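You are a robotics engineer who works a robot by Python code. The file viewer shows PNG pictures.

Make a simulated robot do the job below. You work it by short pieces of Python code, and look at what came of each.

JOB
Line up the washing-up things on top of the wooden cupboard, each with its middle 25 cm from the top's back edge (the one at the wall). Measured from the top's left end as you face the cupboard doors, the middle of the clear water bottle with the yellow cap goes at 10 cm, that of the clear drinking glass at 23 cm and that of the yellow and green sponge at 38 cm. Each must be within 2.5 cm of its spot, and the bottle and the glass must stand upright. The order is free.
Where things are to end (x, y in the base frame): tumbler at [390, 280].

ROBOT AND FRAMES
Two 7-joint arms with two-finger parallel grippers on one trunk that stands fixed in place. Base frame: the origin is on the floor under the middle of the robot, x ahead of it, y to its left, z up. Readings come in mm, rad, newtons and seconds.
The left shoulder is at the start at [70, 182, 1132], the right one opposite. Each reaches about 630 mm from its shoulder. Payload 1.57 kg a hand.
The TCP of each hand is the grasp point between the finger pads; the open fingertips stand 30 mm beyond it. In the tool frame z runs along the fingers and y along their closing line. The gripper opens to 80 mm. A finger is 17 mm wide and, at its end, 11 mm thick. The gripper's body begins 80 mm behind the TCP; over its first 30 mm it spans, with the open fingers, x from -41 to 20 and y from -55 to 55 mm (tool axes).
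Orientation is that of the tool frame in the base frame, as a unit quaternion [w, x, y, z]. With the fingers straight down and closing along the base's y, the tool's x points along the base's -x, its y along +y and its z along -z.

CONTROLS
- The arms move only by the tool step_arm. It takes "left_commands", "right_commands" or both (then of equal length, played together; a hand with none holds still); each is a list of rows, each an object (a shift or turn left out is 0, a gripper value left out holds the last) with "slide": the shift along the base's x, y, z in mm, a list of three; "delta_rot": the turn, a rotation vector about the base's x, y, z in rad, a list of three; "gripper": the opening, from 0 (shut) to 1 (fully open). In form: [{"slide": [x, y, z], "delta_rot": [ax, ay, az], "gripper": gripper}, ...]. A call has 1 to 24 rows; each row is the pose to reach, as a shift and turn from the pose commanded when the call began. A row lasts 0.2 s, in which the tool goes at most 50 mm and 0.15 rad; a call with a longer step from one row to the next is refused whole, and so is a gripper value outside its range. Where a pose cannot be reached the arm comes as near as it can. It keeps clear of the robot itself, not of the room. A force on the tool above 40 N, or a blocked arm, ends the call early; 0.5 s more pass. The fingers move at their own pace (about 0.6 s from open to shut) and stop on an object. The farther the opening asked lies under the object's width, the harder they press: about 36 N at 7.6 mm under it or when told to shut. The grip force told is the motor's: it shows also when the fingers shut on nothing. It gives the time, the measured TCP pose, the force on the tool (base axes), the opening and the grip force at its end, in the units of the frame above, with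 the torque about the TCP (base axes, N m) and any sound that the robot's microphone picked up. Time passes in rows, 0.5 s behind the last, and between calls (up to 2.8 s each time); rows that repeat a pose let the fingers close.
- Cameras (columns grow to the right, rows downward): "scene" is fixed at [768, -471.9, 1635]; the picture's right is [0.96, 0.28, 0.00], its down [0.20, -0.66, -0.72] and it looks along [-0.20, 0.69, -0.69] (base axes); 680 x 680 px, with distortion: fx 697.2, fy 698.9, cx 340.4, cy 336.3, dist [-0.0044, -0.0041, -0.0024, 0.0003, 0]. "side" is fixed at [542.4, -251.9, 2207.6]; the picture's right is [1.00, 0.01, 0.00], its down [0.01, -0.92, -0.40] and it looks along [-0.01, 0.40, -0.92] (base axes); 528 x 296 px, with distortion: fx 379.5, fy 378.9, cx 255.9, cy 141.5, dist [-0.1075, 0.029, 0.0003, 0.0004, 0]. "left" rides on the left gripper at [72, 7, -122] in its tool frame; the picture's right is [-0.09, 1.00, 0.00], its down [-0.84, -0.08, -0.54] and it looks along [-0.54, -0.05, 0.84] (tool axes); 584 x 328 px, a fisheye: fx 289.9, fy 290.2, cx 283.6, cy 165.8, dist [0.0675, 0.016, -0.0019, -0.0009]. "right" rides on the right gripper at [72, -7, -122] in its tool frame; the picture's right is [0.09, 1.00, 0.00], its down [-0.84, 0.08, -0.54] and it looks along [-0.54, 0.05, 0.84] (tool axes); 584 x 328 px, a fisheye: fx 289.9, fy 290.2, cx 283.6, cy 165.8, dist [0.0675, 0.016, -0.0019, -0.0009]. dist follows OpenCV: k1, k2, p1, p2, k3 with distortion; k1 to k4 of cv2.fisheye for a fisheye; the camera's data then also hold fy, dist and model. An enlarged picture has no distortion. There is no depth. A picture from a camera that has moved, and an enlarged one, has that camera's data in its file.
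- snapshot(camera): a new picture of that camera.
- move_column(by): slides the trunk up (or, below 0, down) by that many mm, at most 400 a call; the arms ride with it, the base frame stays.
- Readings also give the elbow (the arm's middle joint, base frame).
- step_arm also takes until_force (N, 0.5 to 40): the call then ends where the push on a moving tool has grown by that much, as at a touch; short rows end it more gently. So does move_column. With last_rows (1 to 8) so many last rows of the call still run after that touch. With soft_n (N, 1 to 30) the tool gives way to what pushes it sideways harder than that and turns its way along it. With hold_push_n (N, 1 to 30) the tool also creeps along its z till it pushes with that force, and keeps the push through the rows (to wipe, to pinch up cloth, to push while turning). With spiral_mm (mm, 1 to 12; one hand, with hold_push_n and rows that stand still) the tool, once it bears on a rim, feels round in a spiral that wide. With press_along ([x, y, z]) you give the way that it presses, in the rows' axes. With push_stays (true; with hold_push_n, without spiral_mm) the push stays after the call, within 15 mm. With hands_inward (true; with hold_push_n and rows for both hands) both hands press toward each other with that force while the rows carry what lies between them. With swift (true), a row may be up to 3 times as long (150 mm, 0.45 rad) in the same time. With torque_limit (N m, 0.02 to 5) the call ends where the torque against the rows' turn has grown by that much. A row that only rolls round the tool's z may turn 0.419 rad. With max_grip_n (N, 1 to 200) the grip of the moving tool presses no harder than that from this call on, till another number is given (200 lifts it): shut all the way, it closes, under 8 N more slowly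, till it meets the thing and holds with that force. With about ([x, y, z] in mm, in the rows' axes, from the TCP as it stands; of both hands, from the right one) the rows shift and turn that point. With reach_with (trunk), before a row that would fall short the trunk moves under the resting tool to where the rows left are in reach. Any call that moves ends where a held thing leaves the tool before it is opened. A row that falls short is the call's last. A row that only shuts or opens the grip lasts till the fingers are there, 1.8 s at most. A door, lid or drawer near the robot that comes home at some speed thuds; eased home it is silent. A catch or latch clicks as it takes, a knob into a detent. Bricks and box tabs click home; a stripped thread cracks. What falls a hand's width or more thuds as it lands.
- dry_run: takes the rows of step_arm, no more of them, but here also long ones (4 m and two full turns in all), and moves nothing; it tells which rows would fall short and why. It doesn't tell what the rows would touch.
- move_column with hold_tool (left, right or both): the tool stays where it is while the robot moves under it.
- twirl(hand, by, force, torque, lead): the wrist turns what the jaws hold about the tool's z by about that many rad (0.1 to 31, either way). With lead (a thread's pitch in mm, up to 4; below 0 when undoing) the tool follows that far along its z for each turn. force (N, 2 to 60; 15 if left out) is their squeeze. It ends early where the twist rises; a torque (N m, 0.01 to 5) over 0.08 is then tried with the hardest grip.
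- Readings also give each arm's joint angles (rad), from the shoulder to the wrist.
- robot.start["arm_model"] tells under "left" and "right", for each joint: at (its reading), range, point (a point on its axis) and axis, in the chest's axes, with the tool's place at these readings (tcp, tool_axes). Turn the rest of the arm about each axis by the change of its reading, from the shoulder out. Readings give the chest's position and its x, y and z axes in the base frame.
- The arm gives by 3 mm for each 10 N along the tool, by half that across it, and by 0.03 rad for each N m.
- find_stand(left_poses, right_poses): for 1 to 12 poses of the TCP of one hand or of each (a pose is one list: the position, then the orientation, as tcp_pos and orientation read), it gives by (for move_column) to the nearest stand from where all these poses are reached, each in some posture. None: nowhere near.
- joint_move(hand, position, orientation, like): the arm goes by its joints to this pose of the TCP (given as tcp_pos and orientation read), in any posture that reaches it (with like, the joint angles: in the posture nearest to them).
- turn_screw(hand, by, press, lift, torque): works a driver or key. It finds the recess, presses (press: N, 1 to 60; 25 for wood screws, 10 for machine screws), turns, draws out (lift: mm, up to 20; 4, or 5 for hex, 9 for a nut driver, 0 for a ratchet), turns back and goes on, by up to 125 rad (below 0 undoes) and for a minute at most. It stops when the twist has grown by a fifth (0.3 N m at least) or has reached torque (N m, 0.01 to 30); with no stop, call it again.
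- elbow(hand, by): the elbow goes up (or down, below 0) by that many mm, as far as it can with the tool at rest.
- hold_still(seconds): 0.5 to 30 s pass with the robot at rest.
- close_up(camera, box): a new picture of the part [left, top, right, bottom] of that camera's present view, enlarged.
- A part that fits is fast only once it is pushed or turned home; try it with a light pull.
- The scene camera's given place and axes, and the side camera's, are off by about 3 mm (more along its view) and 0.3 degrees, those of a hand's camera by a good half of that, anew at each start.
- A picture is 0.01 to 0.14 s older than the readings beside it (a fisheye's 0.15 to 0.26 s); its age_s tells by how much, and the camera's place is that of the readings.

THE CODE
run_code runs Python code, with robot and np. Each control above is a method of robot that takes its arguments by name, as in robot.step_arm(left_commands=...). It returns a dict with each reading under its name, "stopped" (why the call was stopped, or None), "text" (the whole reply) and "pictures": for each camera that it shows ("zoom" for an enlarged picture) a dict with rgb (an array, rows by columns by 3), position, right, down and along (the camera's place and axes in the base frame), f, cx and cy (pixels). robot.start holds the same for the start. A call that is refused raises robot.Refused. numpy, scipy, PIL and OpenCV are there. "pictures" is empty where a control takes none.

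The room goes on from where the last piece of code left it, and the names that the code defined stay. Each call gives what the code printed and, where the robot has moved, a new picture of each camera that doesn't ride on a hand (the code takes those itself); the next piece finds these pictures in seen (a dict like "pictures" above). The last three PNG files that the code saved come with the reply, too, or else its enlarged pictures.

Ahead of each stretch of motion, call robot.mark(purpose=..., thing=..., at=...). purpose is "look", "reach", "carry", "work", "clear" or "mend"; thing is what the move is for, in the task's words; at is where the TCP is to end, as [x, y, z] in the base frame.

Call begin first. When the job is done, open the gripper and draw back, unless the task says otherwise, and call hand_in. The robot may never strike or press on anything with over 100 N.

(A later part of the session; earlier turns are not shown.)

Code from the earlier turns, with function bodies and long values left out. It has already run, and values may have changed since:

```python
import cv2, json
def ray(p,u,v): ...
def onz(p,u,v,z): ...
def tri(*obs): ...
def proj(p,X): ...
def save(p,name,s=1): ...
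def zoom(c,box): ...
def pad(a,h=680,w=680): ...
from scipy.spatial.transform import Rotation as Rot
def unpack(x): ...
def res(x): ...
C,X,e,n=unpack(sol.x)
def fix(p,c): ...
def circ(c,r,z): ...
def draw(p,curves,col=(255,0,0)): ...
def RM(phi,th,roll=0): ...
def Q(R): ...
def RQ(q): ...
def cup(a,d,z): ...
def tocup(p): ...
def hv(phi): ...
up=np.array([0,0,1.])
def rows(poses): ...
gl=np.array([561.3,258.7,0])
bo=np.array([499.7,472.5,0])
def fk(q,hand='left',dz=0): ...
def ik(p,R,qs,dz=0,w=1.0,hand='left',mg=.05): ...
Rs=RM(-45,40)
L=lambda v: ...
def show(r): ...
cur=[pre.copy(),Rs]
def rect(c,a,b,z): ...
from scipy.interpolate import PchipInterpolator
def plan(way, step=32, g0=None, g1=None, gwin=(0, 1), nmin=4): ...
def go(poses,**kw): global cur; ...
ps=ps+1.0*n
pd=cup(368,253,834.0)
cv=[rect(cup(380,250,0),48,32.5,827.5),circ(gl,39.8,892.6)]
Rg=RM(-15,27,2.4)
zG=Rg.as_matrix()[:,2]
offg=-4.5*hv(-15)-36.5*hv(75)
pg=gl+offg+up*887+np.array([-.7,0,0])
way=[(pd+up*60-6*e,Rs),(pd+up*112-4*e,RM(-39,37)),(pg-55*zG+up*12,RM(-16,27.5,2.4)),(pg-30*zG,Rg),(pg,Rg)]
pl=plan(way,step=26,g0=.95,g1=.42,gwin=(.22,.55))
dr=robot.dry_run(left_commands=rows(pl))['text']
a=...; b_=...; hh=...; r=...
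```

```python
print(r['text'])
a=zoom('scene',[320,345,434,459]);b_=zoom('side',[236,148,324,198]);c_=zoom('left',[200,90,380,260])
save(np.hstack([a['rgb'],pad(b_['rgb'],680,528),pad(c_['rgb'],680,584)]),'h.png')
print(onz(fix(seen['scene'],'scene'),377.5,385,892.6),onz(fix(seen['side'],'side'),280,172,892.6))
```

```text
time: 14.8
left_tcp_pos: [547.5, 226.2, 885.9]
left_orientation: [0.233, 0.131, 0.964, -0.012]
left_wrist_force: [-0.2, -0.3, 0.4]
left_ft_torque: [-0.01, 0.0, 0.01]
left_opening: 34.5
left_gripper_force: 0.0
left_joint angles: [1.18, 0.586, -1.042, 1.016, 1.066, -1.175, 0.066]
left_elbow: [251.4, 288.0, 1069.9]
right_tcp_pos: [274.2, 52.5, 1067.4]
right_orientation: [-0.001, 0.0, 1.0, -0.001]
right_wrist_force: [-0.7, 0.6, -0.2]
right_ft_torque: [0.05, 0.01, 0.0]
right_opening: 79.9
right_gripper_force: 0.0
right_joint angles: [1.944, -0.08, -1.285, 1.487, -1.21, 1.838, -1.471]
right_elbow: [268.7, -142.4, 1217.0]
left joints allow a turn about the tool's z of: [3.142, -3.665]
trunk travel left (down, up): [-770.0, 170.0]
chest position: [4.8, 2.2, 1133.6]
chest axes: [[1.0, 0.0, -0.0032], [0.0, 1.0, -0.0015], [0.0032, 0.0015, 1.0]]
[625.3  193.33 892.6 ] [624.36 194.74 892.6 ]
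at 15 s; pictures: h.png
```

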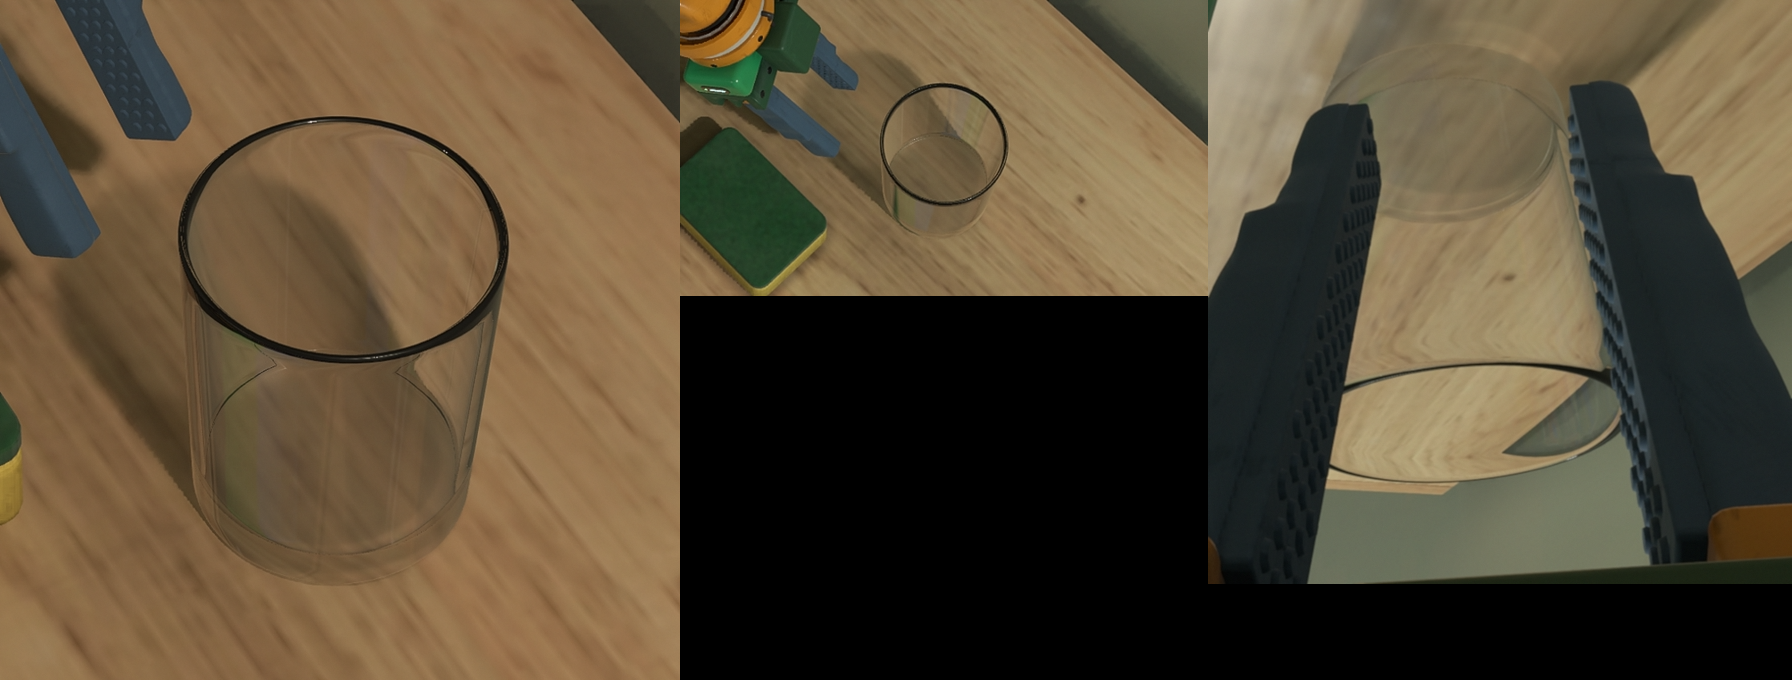

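View /workdir/runs/start0/h.png

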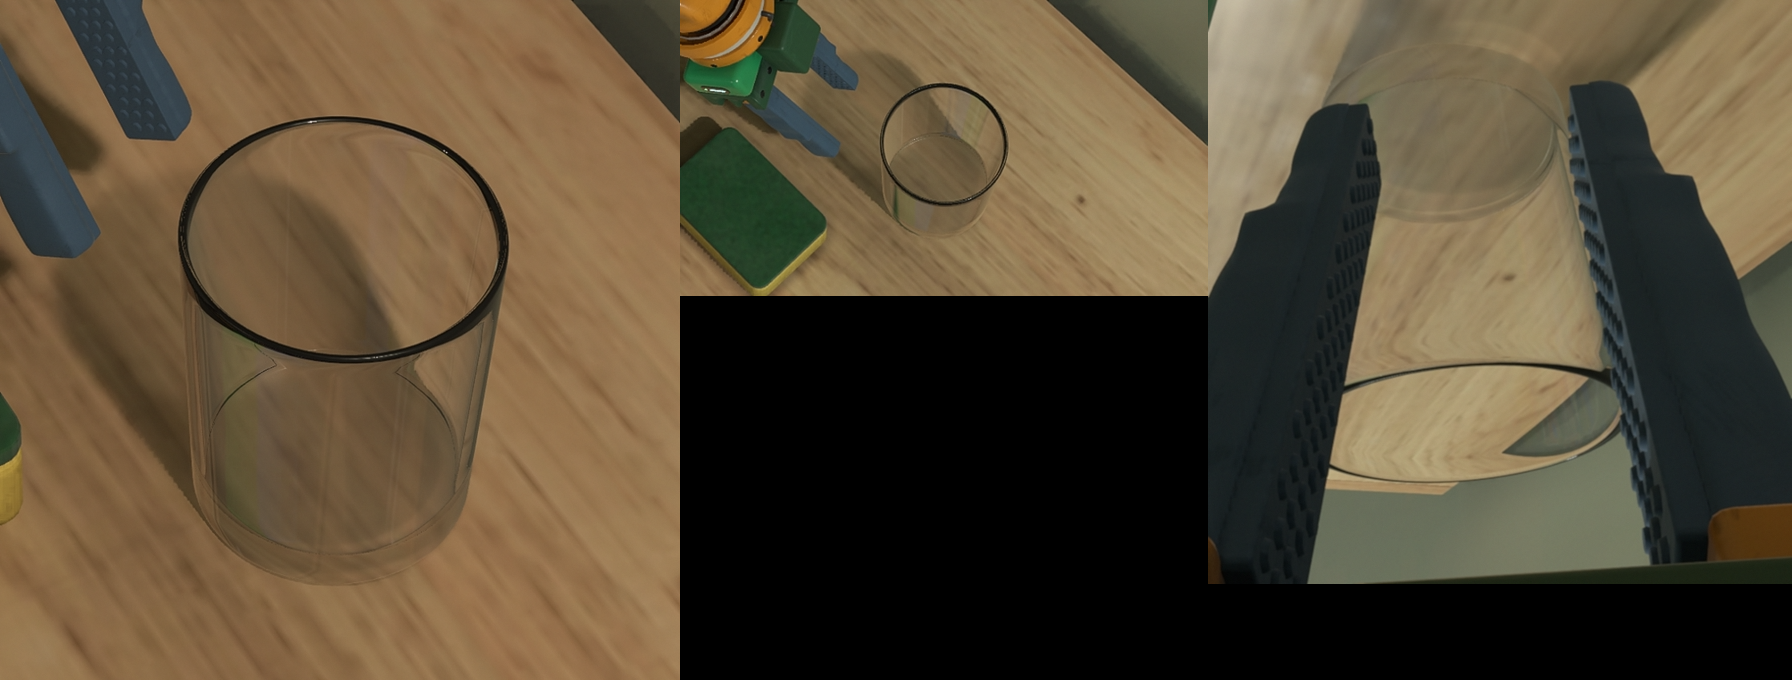

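```python
g2=(onz(fix(a,'scene'),343.5,238,892.6)+onz(fix(b_,'side'),944-680,144,892.6))/2;print(g2,tocup(g2))
print('hand cam near/far rim',onz(c_,1490-1208,363,892.6),onz(c_,1440-1208,482,892.6))
gl=np.array([g2[0],g2[1],0])
Rg=RM(-15,42,2.4);zG=Rg.as_matrix()[:,2]
offg=-6.5*hv(-15)-36.3*hv(75)
pg=gl+offg+up*889.5
p0=cur[0]
way=[(p0+np.array([6,-6,50]),RM(-15,33,2.4)),(pg-16*hv(-15)+up*54,Rg),(pg,Rg)]
pl=plan(way,step=22)
for p,R,g_ in pl:
    M=R.as_matrix();print(p,[(round(np.linalg.norm((t-gl)[:2])),round(t[2])) for t in(p+30*M[:,2]+23*M[:,1],p+30*M[:,2]-23*M[:,1])])
print(ik(pg,Rg,np.array(r['left_joint angles'])))
dr=robot.dry_run(left_commands=rows(pl))['text'];print(dr)
if 'every row' in dr:
    robot.mark(purpose='mend',thing='clear drinking glass',at=L(pg))
    r=go(pl)
    cv=[circ(gl,39.8,892.6)]
    a=zoom('scene',[290,300,450,460]);b_=zoom('side',[220,135,330,205]);hh=robot.snapshot(camera='left')['pictures']['left']
    save(np.hstack([draw(fix(a,'scene'),cv),np.vstack([pad(draw(fix(b_,'side'),cv),340,584),pad(draw(hh,cv),340,584)])]),'h.png')
```

```text
[625.18 193.23 892.6 ] [454.74 149.69]
hand cam near/far rim [585.72 213.41 892.6 ] [652.87 176.   892.6 ]
[546.81 224.6  889.23] [(78, 864), (71, 862)]
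[546.94 224.48 895.91] [(78, 870), (71, 868)]
[547.45 223.99 906.74] [(76, 881), (70, 879)]
[548.7  222.77 920.35] [(74, 895), (68, 893)]
[550.99 220.47 933.01] [(70, 908), (65, 907)]
[554.4  216.6  938.01] [(64, 914), (60, 912)]
[562.6  204.52 940.34] [(49, 917), (53, 915)]
[574.01 187.62 942.06] [(30, 920), (50, 918)]
[585.5  172.06 943.13] [(15, 922), (54, 920)]
[593.97 164.02 943.5 ] [(13, 922), (58, 920)]
[599.54 162.16 937.93] [(13, 917), (59, 915)]
[604.07 160.85 924.36] [(15, 903), (59, 901)]
[606.92 160.18 910.12] [(17, 889), (60, 887)]
[608.52 159.92 898.83] [(18, 878), (60, 876)]
[609.29 159.85 891.84] [(18, 871), (60, 869)]
[609.5  159.85 889.5 ] [(18, 868), (60, 866)]
(array([ 1.2 ,  0.31, -1.05,  0.69,  0.97, -0.8 ,  0.05]), np.float64(0.011156872805358264))
every row is in reach
{'stopped': None, 'time': 19.1, 'left_tcp_pos': [609.7, 160.6, 891.3], 'left_orientation': [0.356, 0.128, 0.925, -0.027], 'left_wrist_force': [0.2, -0.2, 0.9], 'left_ft_torque': [0.03, 0.0, 0.03], 'left_opening': 34.5, 'left_gripper_force': 0.1, 'left_joint angles': [1.197, 0.325, -1.061, 0.73, 0.96, -0.82, 0.079], 'left_elbow': [270.6, 230.5, 1065.4], "left joints allow a turn about the tool's z of": [3.142, -3.142], 'chest position': [4.2, 0.3, 1132.2]}
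["left joints allow a turn about the tool's z of: [3.142, -3.142]"]
at 19 s; pictures: scene, side, h.png
```

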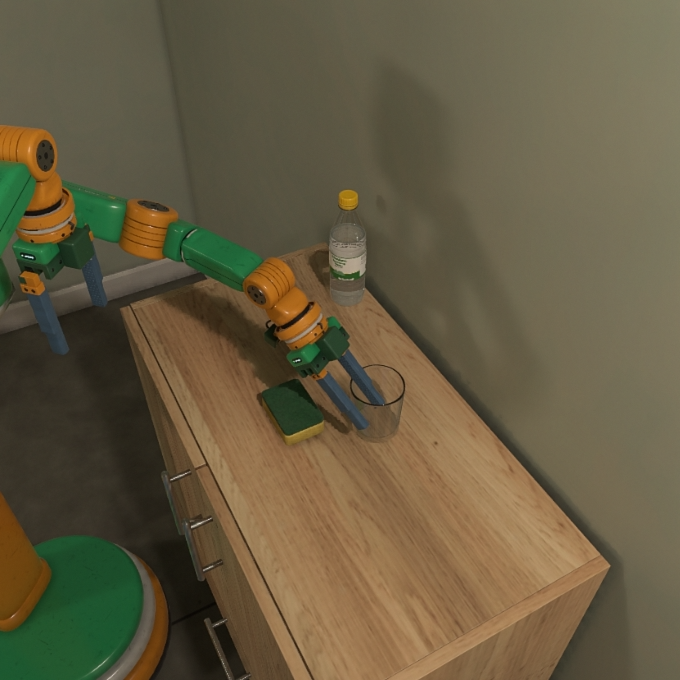

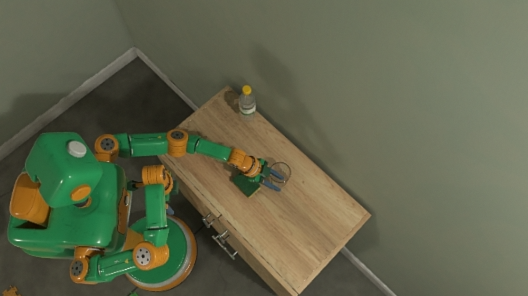

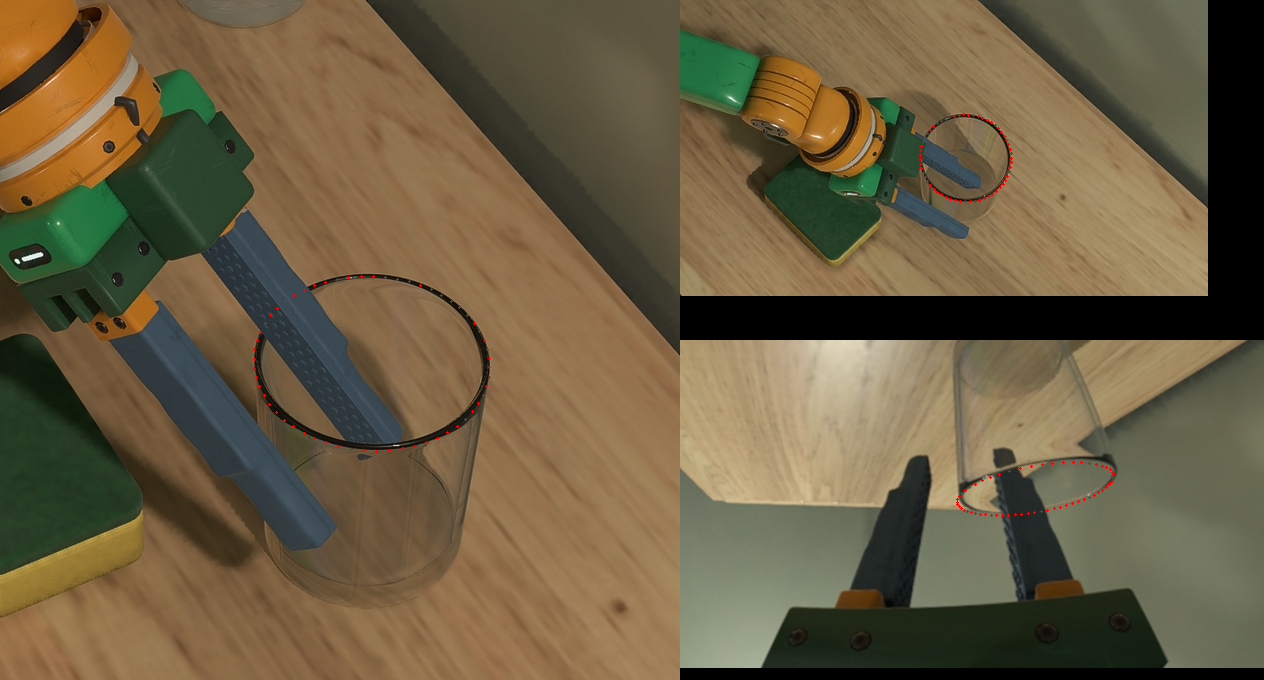

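```python
robot.mark(purpose='reach',thing='clear drinking glass',at=L(pg))
r=go([(pg,Rg,0.0)],max_grip_n=28)
gt=cup(229,251,0);pgd=gt+offg+up*pg[2]
way=[(pg+up*45-4*e,Rg),(pg+up*60+(pgd-pg)*.25,Rg),(pgd+up*50+(pg-pgd)*.1,Rg),(pgd+up*9,Rg)]
pl=plan(way,step=28);print(len(pl),robot.dry_run(left_commands=rows(pl+[(pgd-3*up,Rg)]))['text'])
def look(box,box2,cv):
    global a,b_,hh
    a=zoom('scene',box);b_=zoom('side',box2);hh=robot.snapshot(camera='left')['pictures']['left']
    save(np.hstack([draw(fix(a,'scene'),cv),np.vstack([pad(draw(fix(b_,'side'),cv),340,584),pad(draw(hh,cv),340,584)])]),'h.png')
look([290,300,450,460],[220,135,330,205],[circ(gl,39.8,892.6),circ(gl,36,801)])
```

```text
{'stopped': None, 'time': 20.4, 'left_tcp_pos': [609.4, 160.6, 891.5], 'left_orientation': [0.356, 0.13, 0.925, -0.027], 'left_wrist_force': [-0.1, 2.0, 2.9], 'left_mean force': [0.39, 0.61, 1.13], 'left_ft_torque': [0.09, 0.06, -0.05], 'left_opening': 8.3, 'left_gripper_force': 26.2, 'left_joint angles': [1.196, 0.326, -1.061, 0.73, 0.96, -0.817, 0.077], 'left_elbow': [269.7, 234.2, 1063.9], "left joints allow a turn about the tool's z of": [3.142, -3.142], 'chest position': [2.7, 1.5, 1131.8]}
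["left joints allow a turn about the tool's z of: [3.142, -3.142]"]
20 every row is in reach
at 20 s; pictures: scene, side, h.png
```

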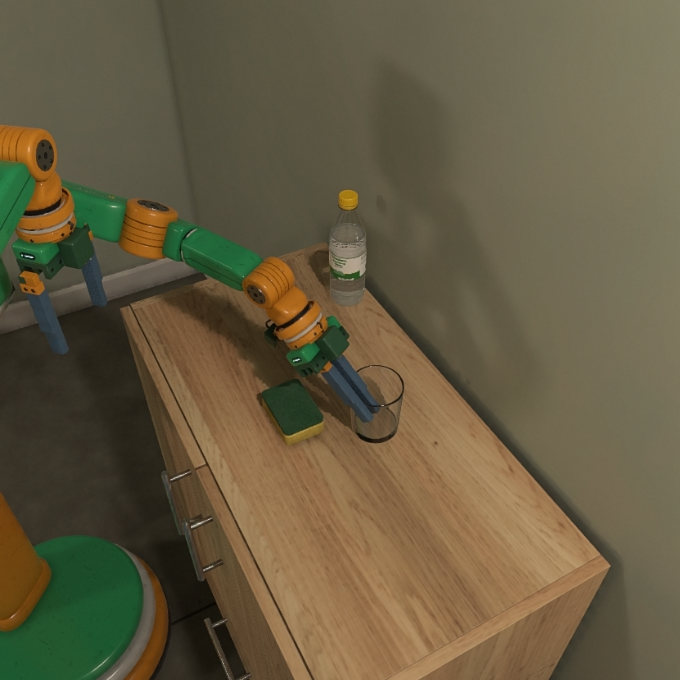

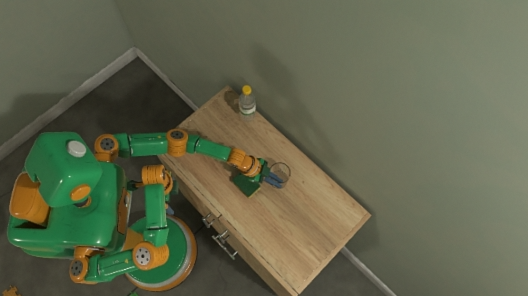

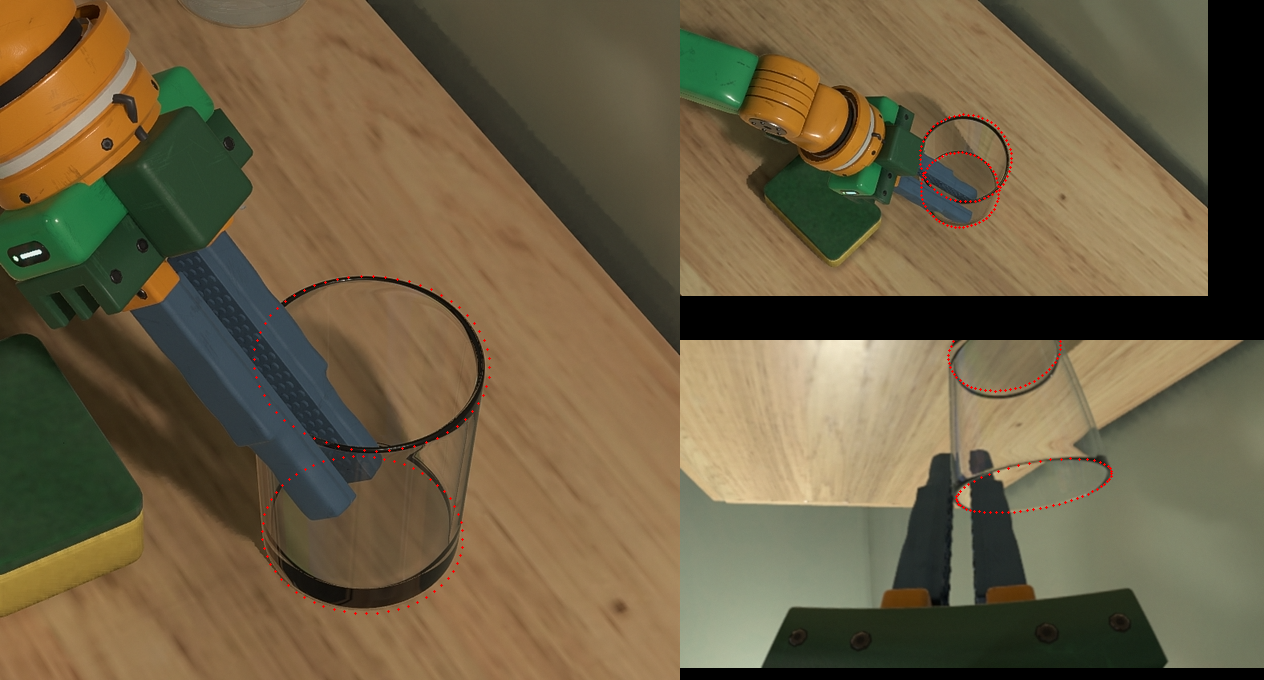

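```python
robot.mark(purpose='carry',thing='clear drinking glass',at=L(pgd))
r=go(pl)
look([170,240,340,410],[170,110,280,190],[circ(gt,39.8,892.6+9),circ(gt,36,810)])
```

```text
{'stopped': None, 'time': 25.5, 'left_tcp_pos': [378.1, 247.1, 898.0], 'left_orientation': [0.356, 0.13, 0.925, -0.03], 'left_wrist_force': [0.3, -0.7, -2.5], 'left_ft_torque': [-0.07, 0.07, -0.01], 'left_opening': 7.9, 'left_gripper_force': 25.6, 'left_joint angles': [0.668, 1.557, -1.093, 2.328, 0.665, -0.728, 0.876], 'left_elbow': [91.5, 398.0, 1121.7], "left joints allow a turn about the tool's z of": [3.84, -2.094], 'chest position': [1.8, 2.3, 1132.7]}
["left joints allow a turn about the tool's z of: [3.84, -2.094]"]
at 25 s; pictures: scene, side, h.png
```

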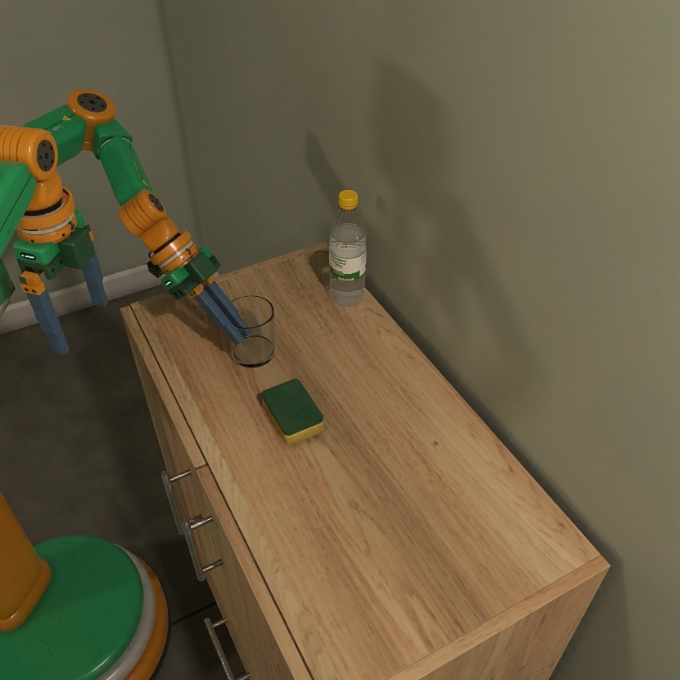

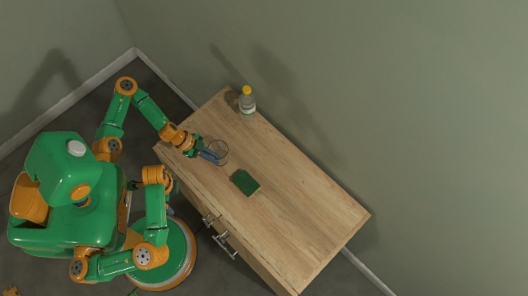

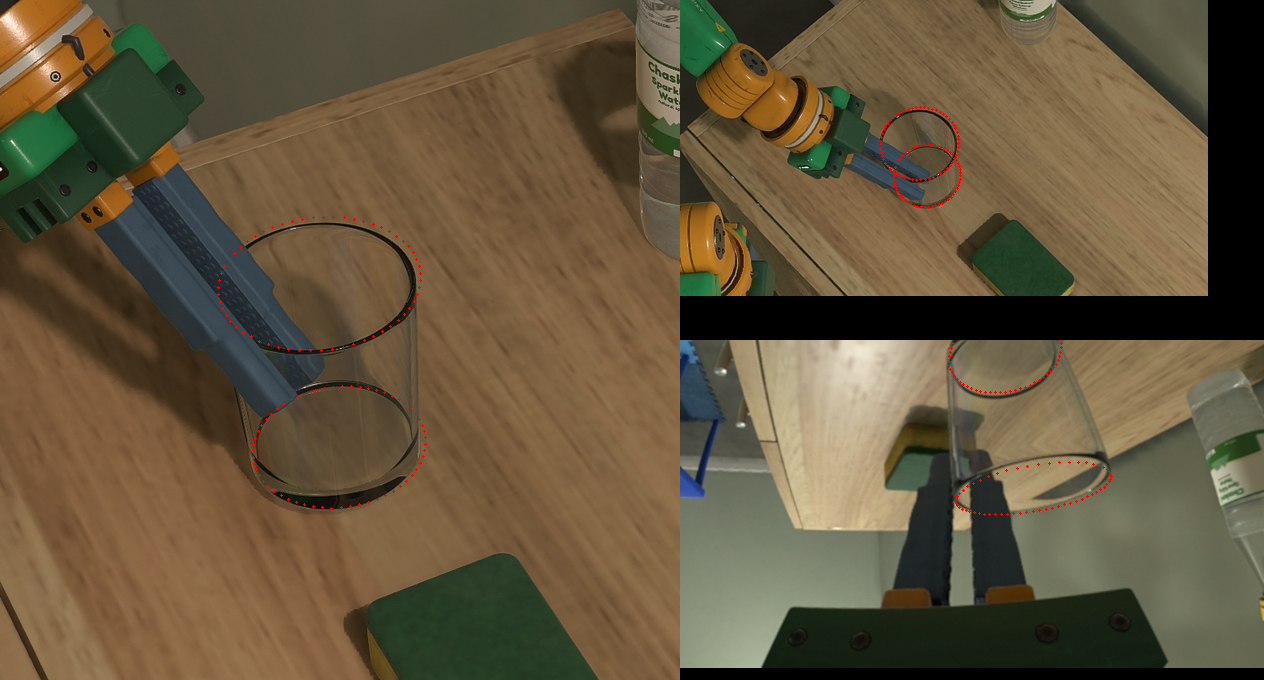

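```python
robot.mark(purpose='carry',thing='clear drinking glass',at=L(pgd))
r=go([(pgd+up*z,Rg) for z in(6,3.5,1.5,0,-1.5)],until_force=3.5)
if r['left_wrist_force'][2]>-0.8:
    robot.mark(purpose='clear',thing='clear drinking glass',at=L(cur[0]+up*70))
    r=go([(cur[0],Rg,.2),(cur[0],Rg,.42)])
look([200,170,400,370],[190,75,290,175],[circ(gt,39.8,892.6),circ(gt,36,801),circ(bo,15,1016.5),circ(bo,31,805)])
```

```text
{'stopped': "stopped in row 5 (left hand): the force on the tool changed by as much as was asked; the commanded pose now lies on the row's line, as far along as the tool got", 'time': 27.1, 'left_tcp_pos': [378.6, 248.2, 891.0], 'left_orientation': [0.357, 0.129, 0.925, -0.028], 'left_wrist_force': [0.7, -0.6, -1.3], 'left_ft_torque': [-0.04, 0.04, 0.04], 'left_opening': 7.9, 'left_gripper_force': 25.5, 'left_joint angles': [0.651, 1.545, -1.105, 2.309, 0.627, -0.712, 0.892], 'left_elbow': [94.5, 398.6, 1119.7], "left joints allow a turn about the tool's z of": [3.84, -2.094], 'chest position': [1.6, 2.1, 1132.7]}
["left joints allow a turn about the tool's z of: [3.84, -2.094]", "stopped in row 5 (left hand): the force on the tool changed by as much as was asked; the commanded pose now lies on the row's line, as far along as the tool got"]
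** ended off aim
at 27 s; pictures: scene, side, h.png
```

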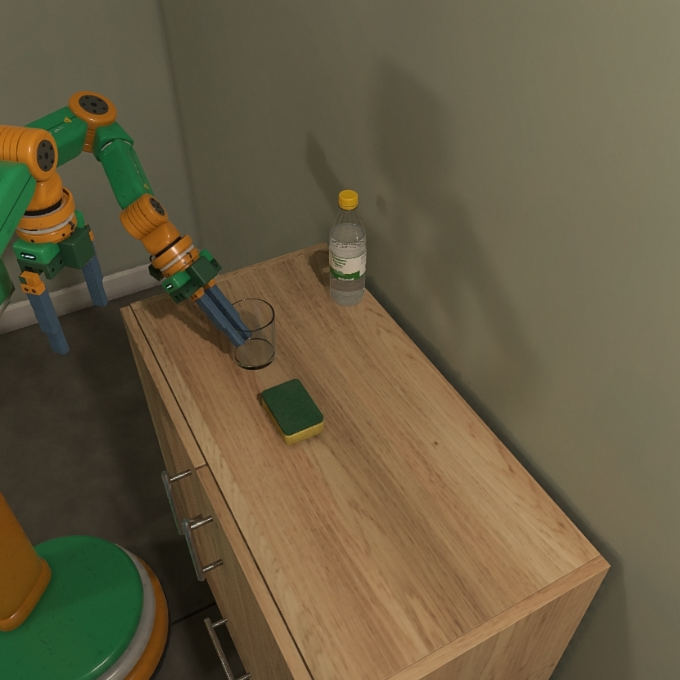

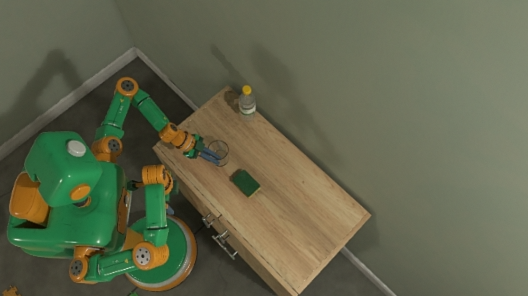

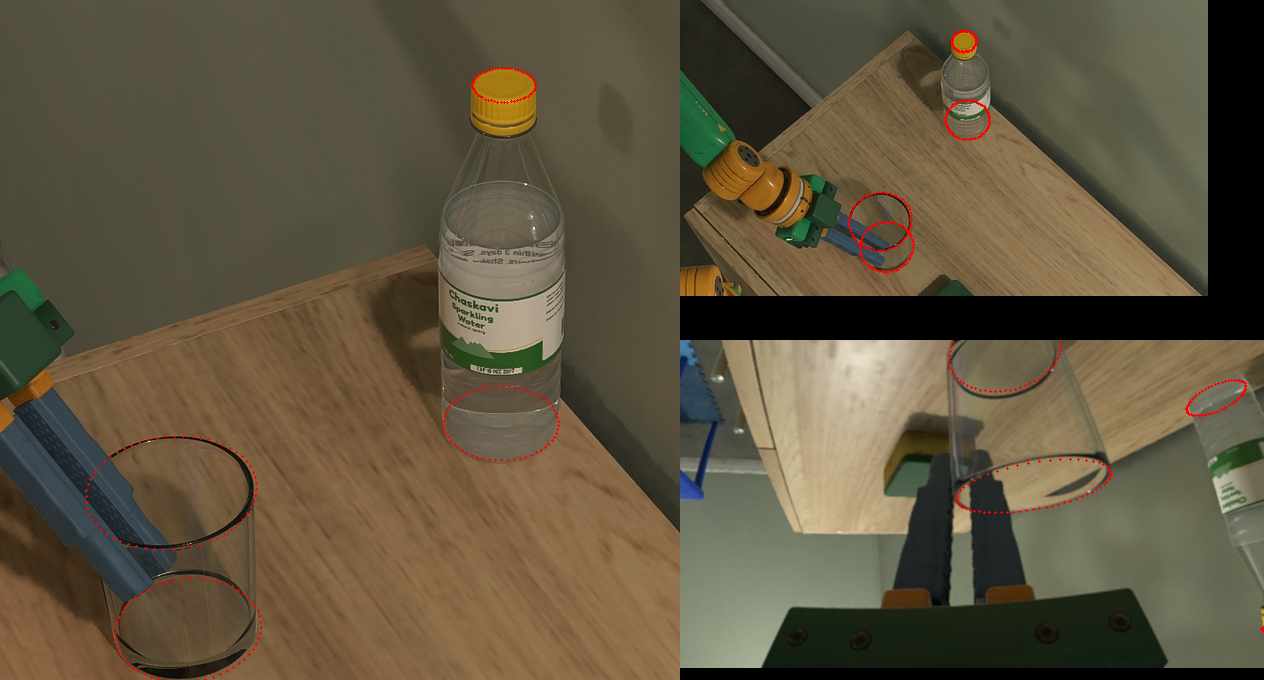

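```python
p0=cur[0].copy()
robot.mark(purpose='clear',thing='clear drinking glass',at=L(p0+up*65))
r=go([(p0,Rg,.2),(p0,Rg,.42)])
Rb=RM(30,40);zB=Rb.as_matrix()[:,2];pb=bo+up*1008
preb=pb-55*zB
pl=plan([(p0+up*60-10*hv(-15),Rg),(np.array([405,330,1020.]),RM(5,41)),(preb,Rb)],step=34,g0=.42,g1=.7,gwin=(.3,.8))
dr=robot.dry_run(left_commands=rows(pl+[(pb,Rb),(pb+30*up,Rb),(cup(100,251,1038),RM(0,40)),(cup(100,251,1004),RM(0,40))]))['text'];print(len(pl),dr)
if 'every row' in dr and r['left_opening']>30:
    robot.mark(purpose='reach',thing='clear water bottle with the yellow cap',at=L(pb))
    r=go(pl)
look([200,140,430,370],[190,60,290,175],[circ(gt,39.8,892.6),circ(gt,36,801),circ(bo,15,1016.5),circ(bo,31,805)])
```

```text
{'stopped': None, 'time': 28.1, 'left_tcp_pos': [378.2, 247.8, 890.8], 'left_orientation': [0.358, 0.131, 0.924, -0.028], 'left_wrist_force': [-1.3, 0.5, 0.2], 'left_mean force': [-0.24, -0.03, -0.27], 'left_ft_torque': [-0.01, 0.01, -0.01], 'left_opening': 34.0, 'left_gripper_force': 0.1, 'left_joint angles': [0.646, 1.546, -1.108, 2.311, 0.606, -0.707, 0.906], 'left_elbow': [89.6, 398.2, 1118.0], "left joints allow a turn about the tool's z of": [3.84, -2.094], 'chest position': [1.3, 1.9, 1132.7]}
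["left joints allow a turn about the tool's z of: [3.84, -2.094]"]
16 every row is in reach
{'stopped': None, 'time': 31.8, 'left_tcp_pos': [469.2, 456.2, 1050.5], 'left_orientation': [0.327, -0.244, 0.909, 0.09], 'left_wrist_force': [-0.4, 0.3, 0.6], 'left_ft_torque': [-0.01, 0.01, 0.01], 'left_opening': 54.5, 'left_gripper_force': 0.1, 'left_joint angles': [1.222, 1.134, -0.635, 1.354, 0.892, -1.522, 0.485], 'left_elbow': [174.7, 371.7, 1111.5], "left joints allow a turn about the tool's z of": [3.491, -3.84], 'chest position': [1.9, 2.5, 1132.7]}
["left joints allow a turn about the tool's z of: [3.491, -3.84]"]
at 32 s; pictures: scene, side, h.png
```

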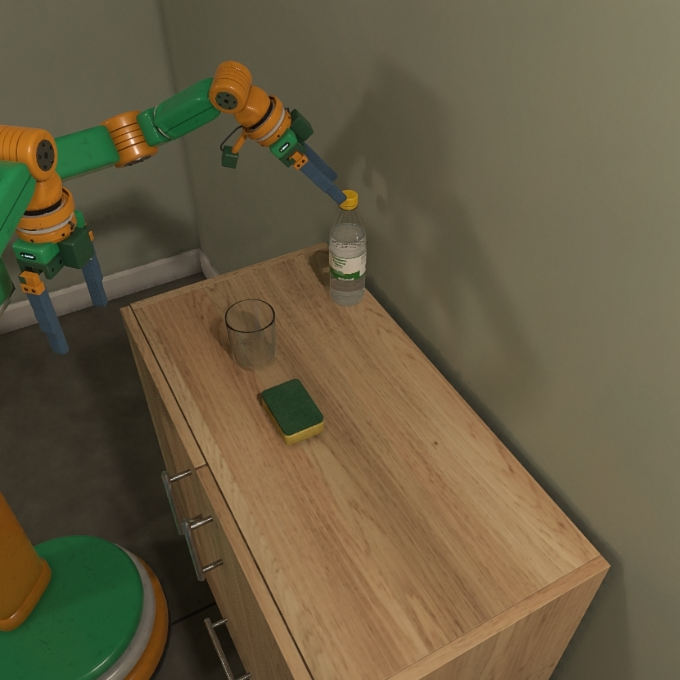

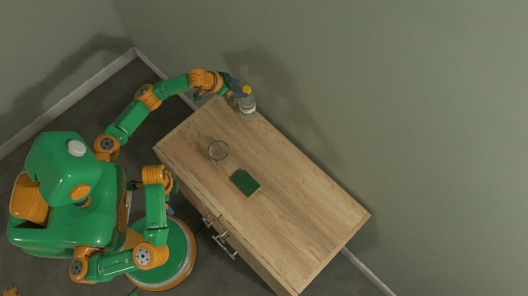

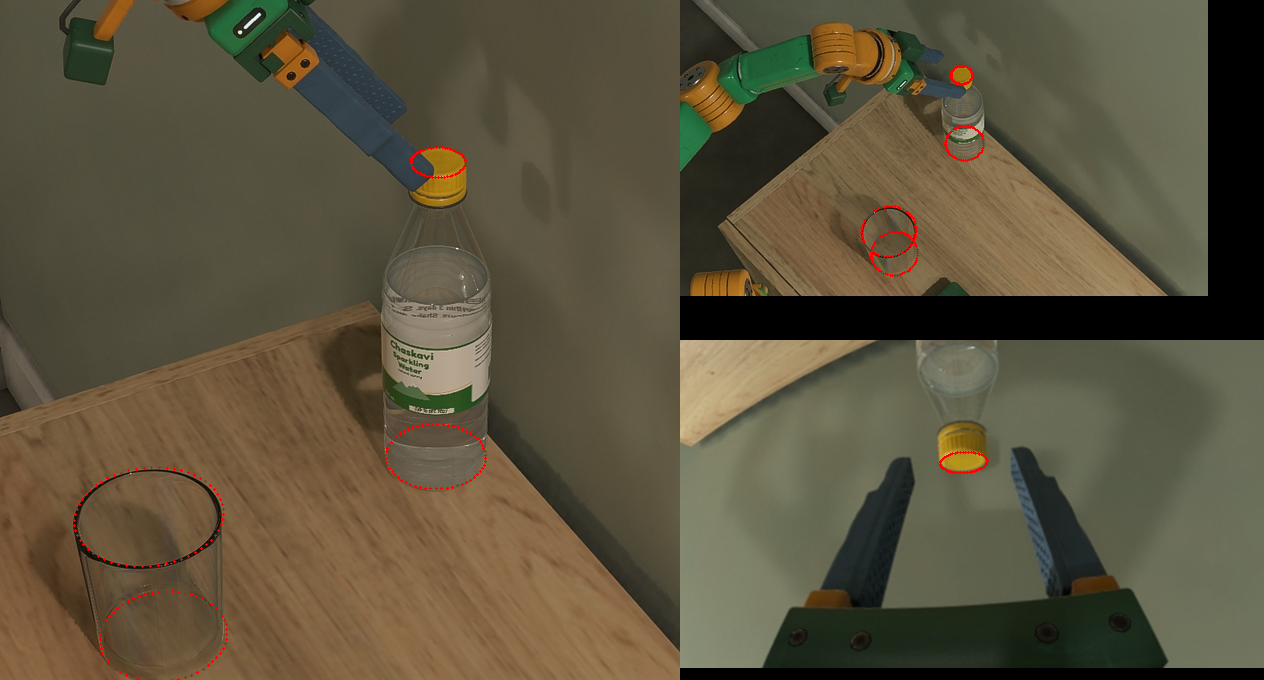

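```python
pb=pb+np.array([0,-1.0,-0.5])
robot.mark(purpose='reach',thing='clear water bottle with the yellow cap',at=L(pb))
r=go(plan([(pb,Rb)],step=17))
def yellow(p):
    h=cv2.cvtColor(np.ascontiguousarray(p['rgb']).astype('uint8'),cv2.COLOR_RGB2HSV)
    return (h[...,0]>19)&(h[...,0]<32)&(h[...,1]>170)&(h[...,2]>90)
hh=robot.snapshot(camera='left')['pictures']['left'];m=yellow(hh);m[230:]=0
vv,uu=np.nonzero(m);print(len(uu),uu.mean(),vv.mean(),proj(hh,bo+up*1007))
if len(uu)>500 and np.linalg.norm(proj(hh,bo+up*1007)[0]-[uu.mean(),vv.mean()])<12:
    r=go([(pb,Rb,.45),(pb,Rb,0.0)],max_grip_n=36)
look([270,140,440,310],[200,55,290,130],[circ(bo,15,1016.5),circ(bo,31,805)])
```

```text
{'stopped': None, 'time': 33.2, 'left_tcp_pos': [500.3, 471.1, 1007.6], 'left_orientation': [0.33, -0.243, 0.908, 0.088], 'left_wrist_force': [0.2, -0.6, -0.8], 'left_ft_torque': [-0.03, 0.0, 0.01], 'left_opening': 54.5, 'left_gripper_force': 0.0, 'left_joint angles': [1.185, 1.023, -0.665, 1.105, 0.831, -1.321, 0.396], 'left_elbow': [193.7, 360.2, 1100.8], "left joints allow a turn about the tool's z of": [3.491, -3.665], 'chest position': [2.2, 2.4, 1132.7]}
["left joints allow a turn about the tool's z of: [3.491, -3.665]"]
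2617 280.27321360336265 149.26901031715704 [[285.77 154.91]]
{'stopped': None, 'time': 34.2, 'left_tcp_pos': [500.7, 471.2, 1008.4], 'left_orientation': [0.329, -0.243, 0.908, 0.088], 'left_wrist_force': [1.3, 0.2, 1.0], 'left_mean force': [-0.16, 0.27, 0.3], 'left_ft_torque': [0.05, 0.01, -0.02], 'left_opening': 30.6, 'left_gripper_force': 35.8, 'left_joint angles': [1.192, 1.018, -0.665, 1.093, 0.831, -1.319, 0.389], 'left_elbow': [194.2, 361.0, 1100.0], "left joints allow a turn about the tool's z of": [3.491, -3.665], 'chest position': [1.8, 2.4, 1132.8]}
["left joints allow a turn about the tool's z of: [3.491, -3.665]"]
at 34 s; pictures: scene, side, h.png
```

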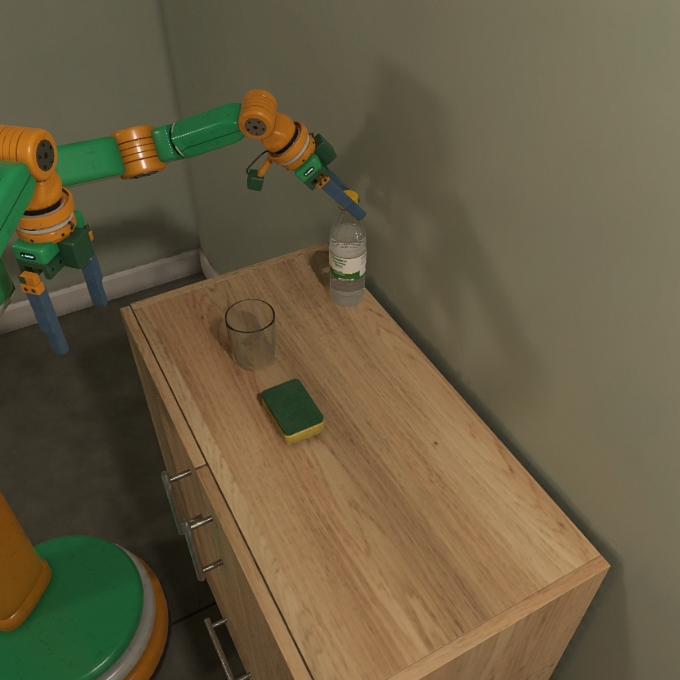

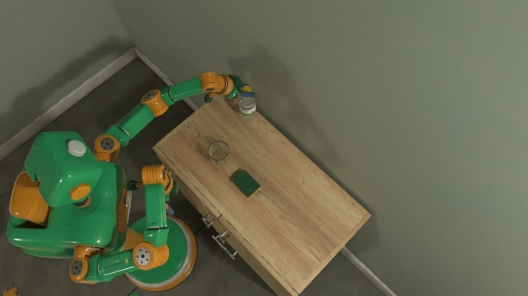

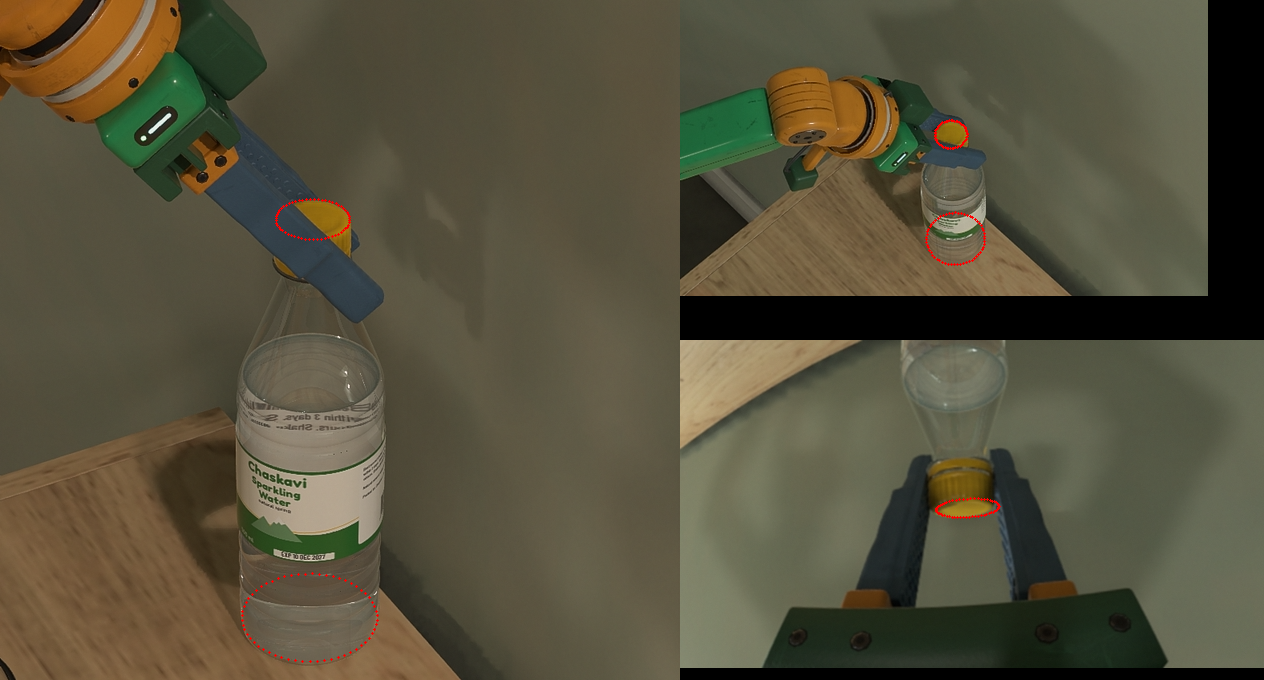

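```python
Rb2=RM(0,40);bt=cup(100,251,0);pbd=bt+up*pb[2]
pl=plan([(pb+up*22+5*n,Rb),(pb+up*30+(pbd-pb)*.3,RM(21,40)),(pbd+up*28+(pb-pbd)*.07,RM(1,40)),(pbd+up*10,Rb2)],step=23)
dr=robot.dry_run(left_commands=rows(pl+[(pbd-3*up,Rb2),(pbd+np.array([-15,0,85]),RM(0,30))]))['text'];print(len(pl),dr)
if 'every row' in dr:
    robot.mark(purpose='carry',thing='clear water bottle with the yellow cap',at=L(pbd))
    r=go(pl)
look([110,170,310,370],[140,80,250,180],[circ(bt,15,1026.5),circ(bt,31,815)])
```

```text
18 every row is in reach
{'stopped': None, 'time': 38.3, 'left_tcp_pos': [301.8, 372.5, 1016.7], 'left_orientation': [0.342, -0.001, 0.94, -0.002], 'left_wrist_force': [0.1, -0.1, -4.1], 'left_ft_torque': [-0.02, 0.02, 0.03], 'left_opening': 30.6, 'left_gripper_force': 35.9, 'left_joint angles': [1.112, 2.264, -1.114, 2.286, 1.78, -0.756, 0.106], 'left_elbow': [-34.1, 364.4, 1197.9], "left joints allow a turn about the tool's z of": [3.142, -3.665], 'chest position': [2.0, 3.6, 1133.4]}
["left joints allow a turn about the tool's z of: [3.142, -3.665]"]
at 38 s; pictures: scene, side, h.png
```

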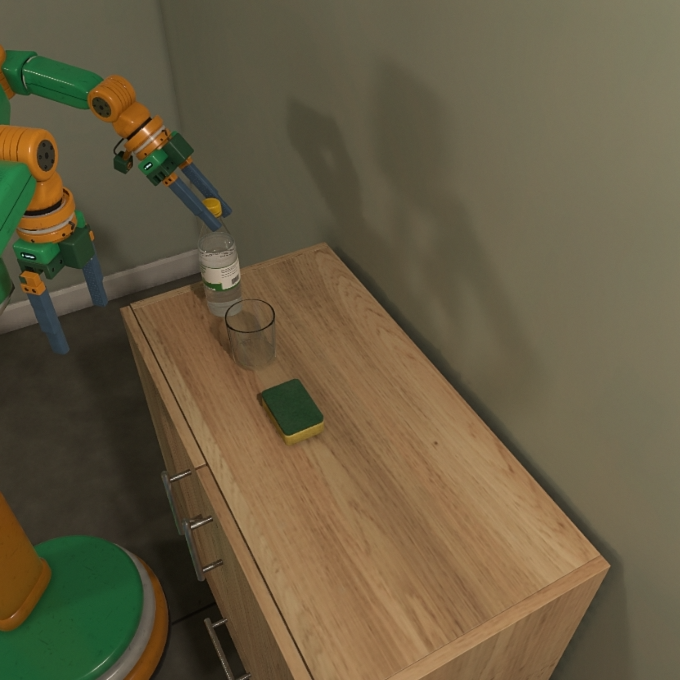

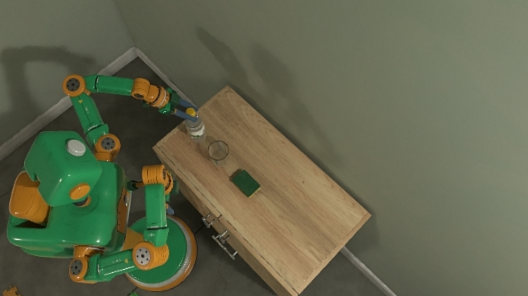

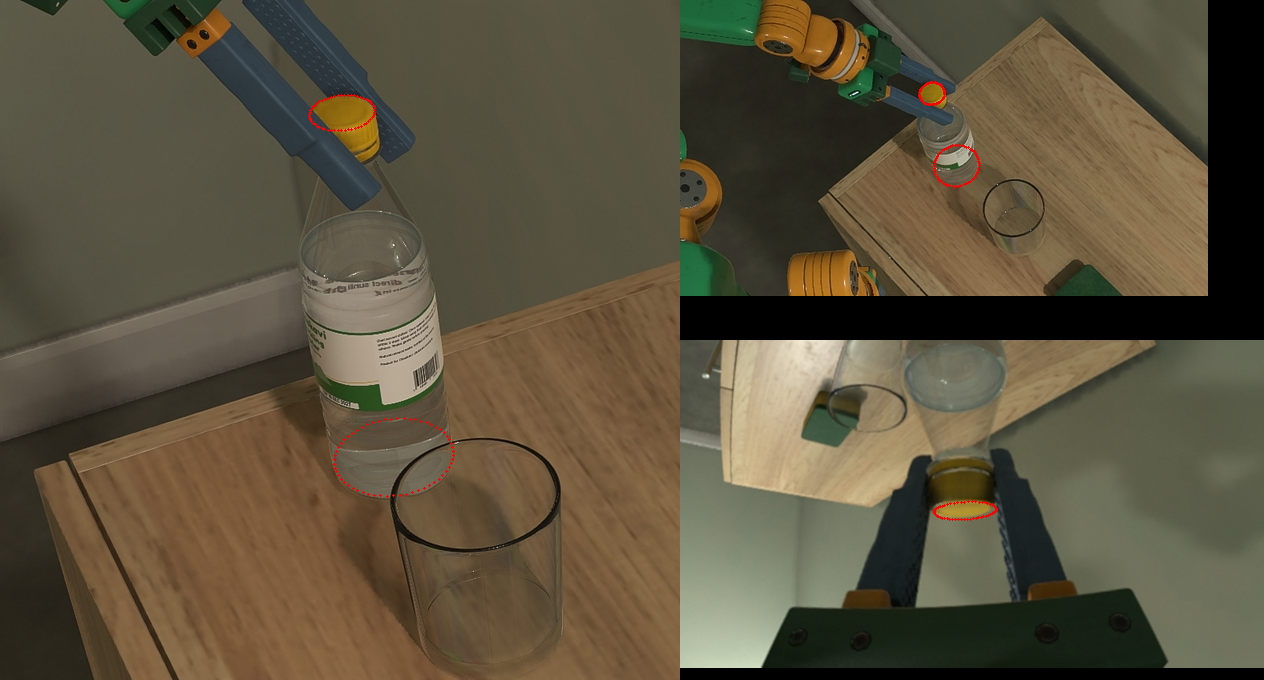

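```python
robot.mark(purpose='carry',thing='clear water bottle with the yellow cap',at=L(pbd))
r=go([(pbd+up*z,Rb2) for z in(6.5,3.5,1.5,0,-1.5)],until_force=5)
if (r['stopped'] or r['left_wrist_force'][2]>-2) and r['left_tcp_pos'][2]<1010.5:
    p0=cur[0].copy();pe=p0+np.array([-25,0,110])
    robot.mark(purpose='clear',thing='clear water bottle with the yellow cap',at=L(pe))
    r=go([(p0,Rb2,.5),(p0,Rb2,.75)])
    pl=plan([(p0+np.array([-10,0,55]),RM(0,37)),(pe,RM(0,28))],step=28,g0=.75,g1=1,gwin=(0,.4))
    dr=robot.dry_run(left_commands=rows(pl))['text'];print(dr)
    if 'every row' in dr and r['left_opening']>50: r=go(pl)
look([150,180,420,450],[150,85,300,210],[circ(cup(100,250,0),15,1016.5),circ(cup(100,250,0),31,805),circ(cup(230,250,0),39.8,892.6),circ(cup(230,250,0),36,801),rect(cup(380,250,0),48,32.5,827.5)])
```

```text
{'stopped': None, 'time': 39.6, 'left_tcp_pos': [301.1, 372.5, 1007.7], 'left_orientation': [0.343, -0.001, 0.94, 0.001], 'left_wrist_force': [1.1, 0.4, -0.2], 'left_ft_torque': [0.02, -0.01, -0.01], 'left_opening': 30.6, 'left_gripper_force': 35.7, 'left_joint angles': [1.103, 2.26, -1.161, 2.297, 1.737, -0.709, 0.119], 'left_elbow': [-36.8, 362.0, 1199.0], "left joints allow a turn about the tool's z of": [3.142, -3.84], 'chest position': [1.4, 2.4, 1133.2]}
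["left joints allow a turn about the tool's z of: [3.142, -3.84]"]
{'stopped': None, 'time': 41.5, 'left_tcp_pos': [301.3, 372.3, 1007.8], 'left_orientation': [0.341, -0.001, 0.94, -0.002], 'left_wrist_force': [-0.2, 0.5, 0.7], 'left_mean force': [0.0, 0.09, -0.64], 'left_ft_torque': [-0.02, -0.01, 0.03], 'left_opening': 59.7, 'left_gripper_force': 0.0, 'left_joint angles': [1.101, 2.257, -1.154, 2.295, 1.742, -0.716, 0.12], 'left_elbow': [-36.1, 362.5, 1196.8], "left joints allow a turn about the tool's z of": [3.142, -3.84], 'chest position': [1.4, 2.7, 1133.1]}
["left joints allow a turn about the tool's z of: [3.142, -3.84]"]
every row is in reach
{'stopped': None, 'time': 43.2, 'left_tcp_pos': [277.1, 372.1, 1116.5], 'left_orientation': [0.242, 0.002, 0.97, 0.001], 'left_wrist_force': [-0.1, 0.1, 0.6], 'left_ft_torque': [0.02, 0.01, -0.02], 'left_opening': 79.8, 'left_gripper_force': 0.1, 'left_joint angles': [0.88, 2.215, -0.431, 1.948, 2.135, -1.398, 0.058], 'left_elbow': [-14.2, 363.7, 1226.6], "left joints allow a turn about the tool's z of": [3.142, -3.142], 'chest position': [1.4, 2.7, 1133.1]}
["left joints allow a turn about the tool's z of: [3.142, -3.142]"]
at 43 s; pictures: scene, side, h.png
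```

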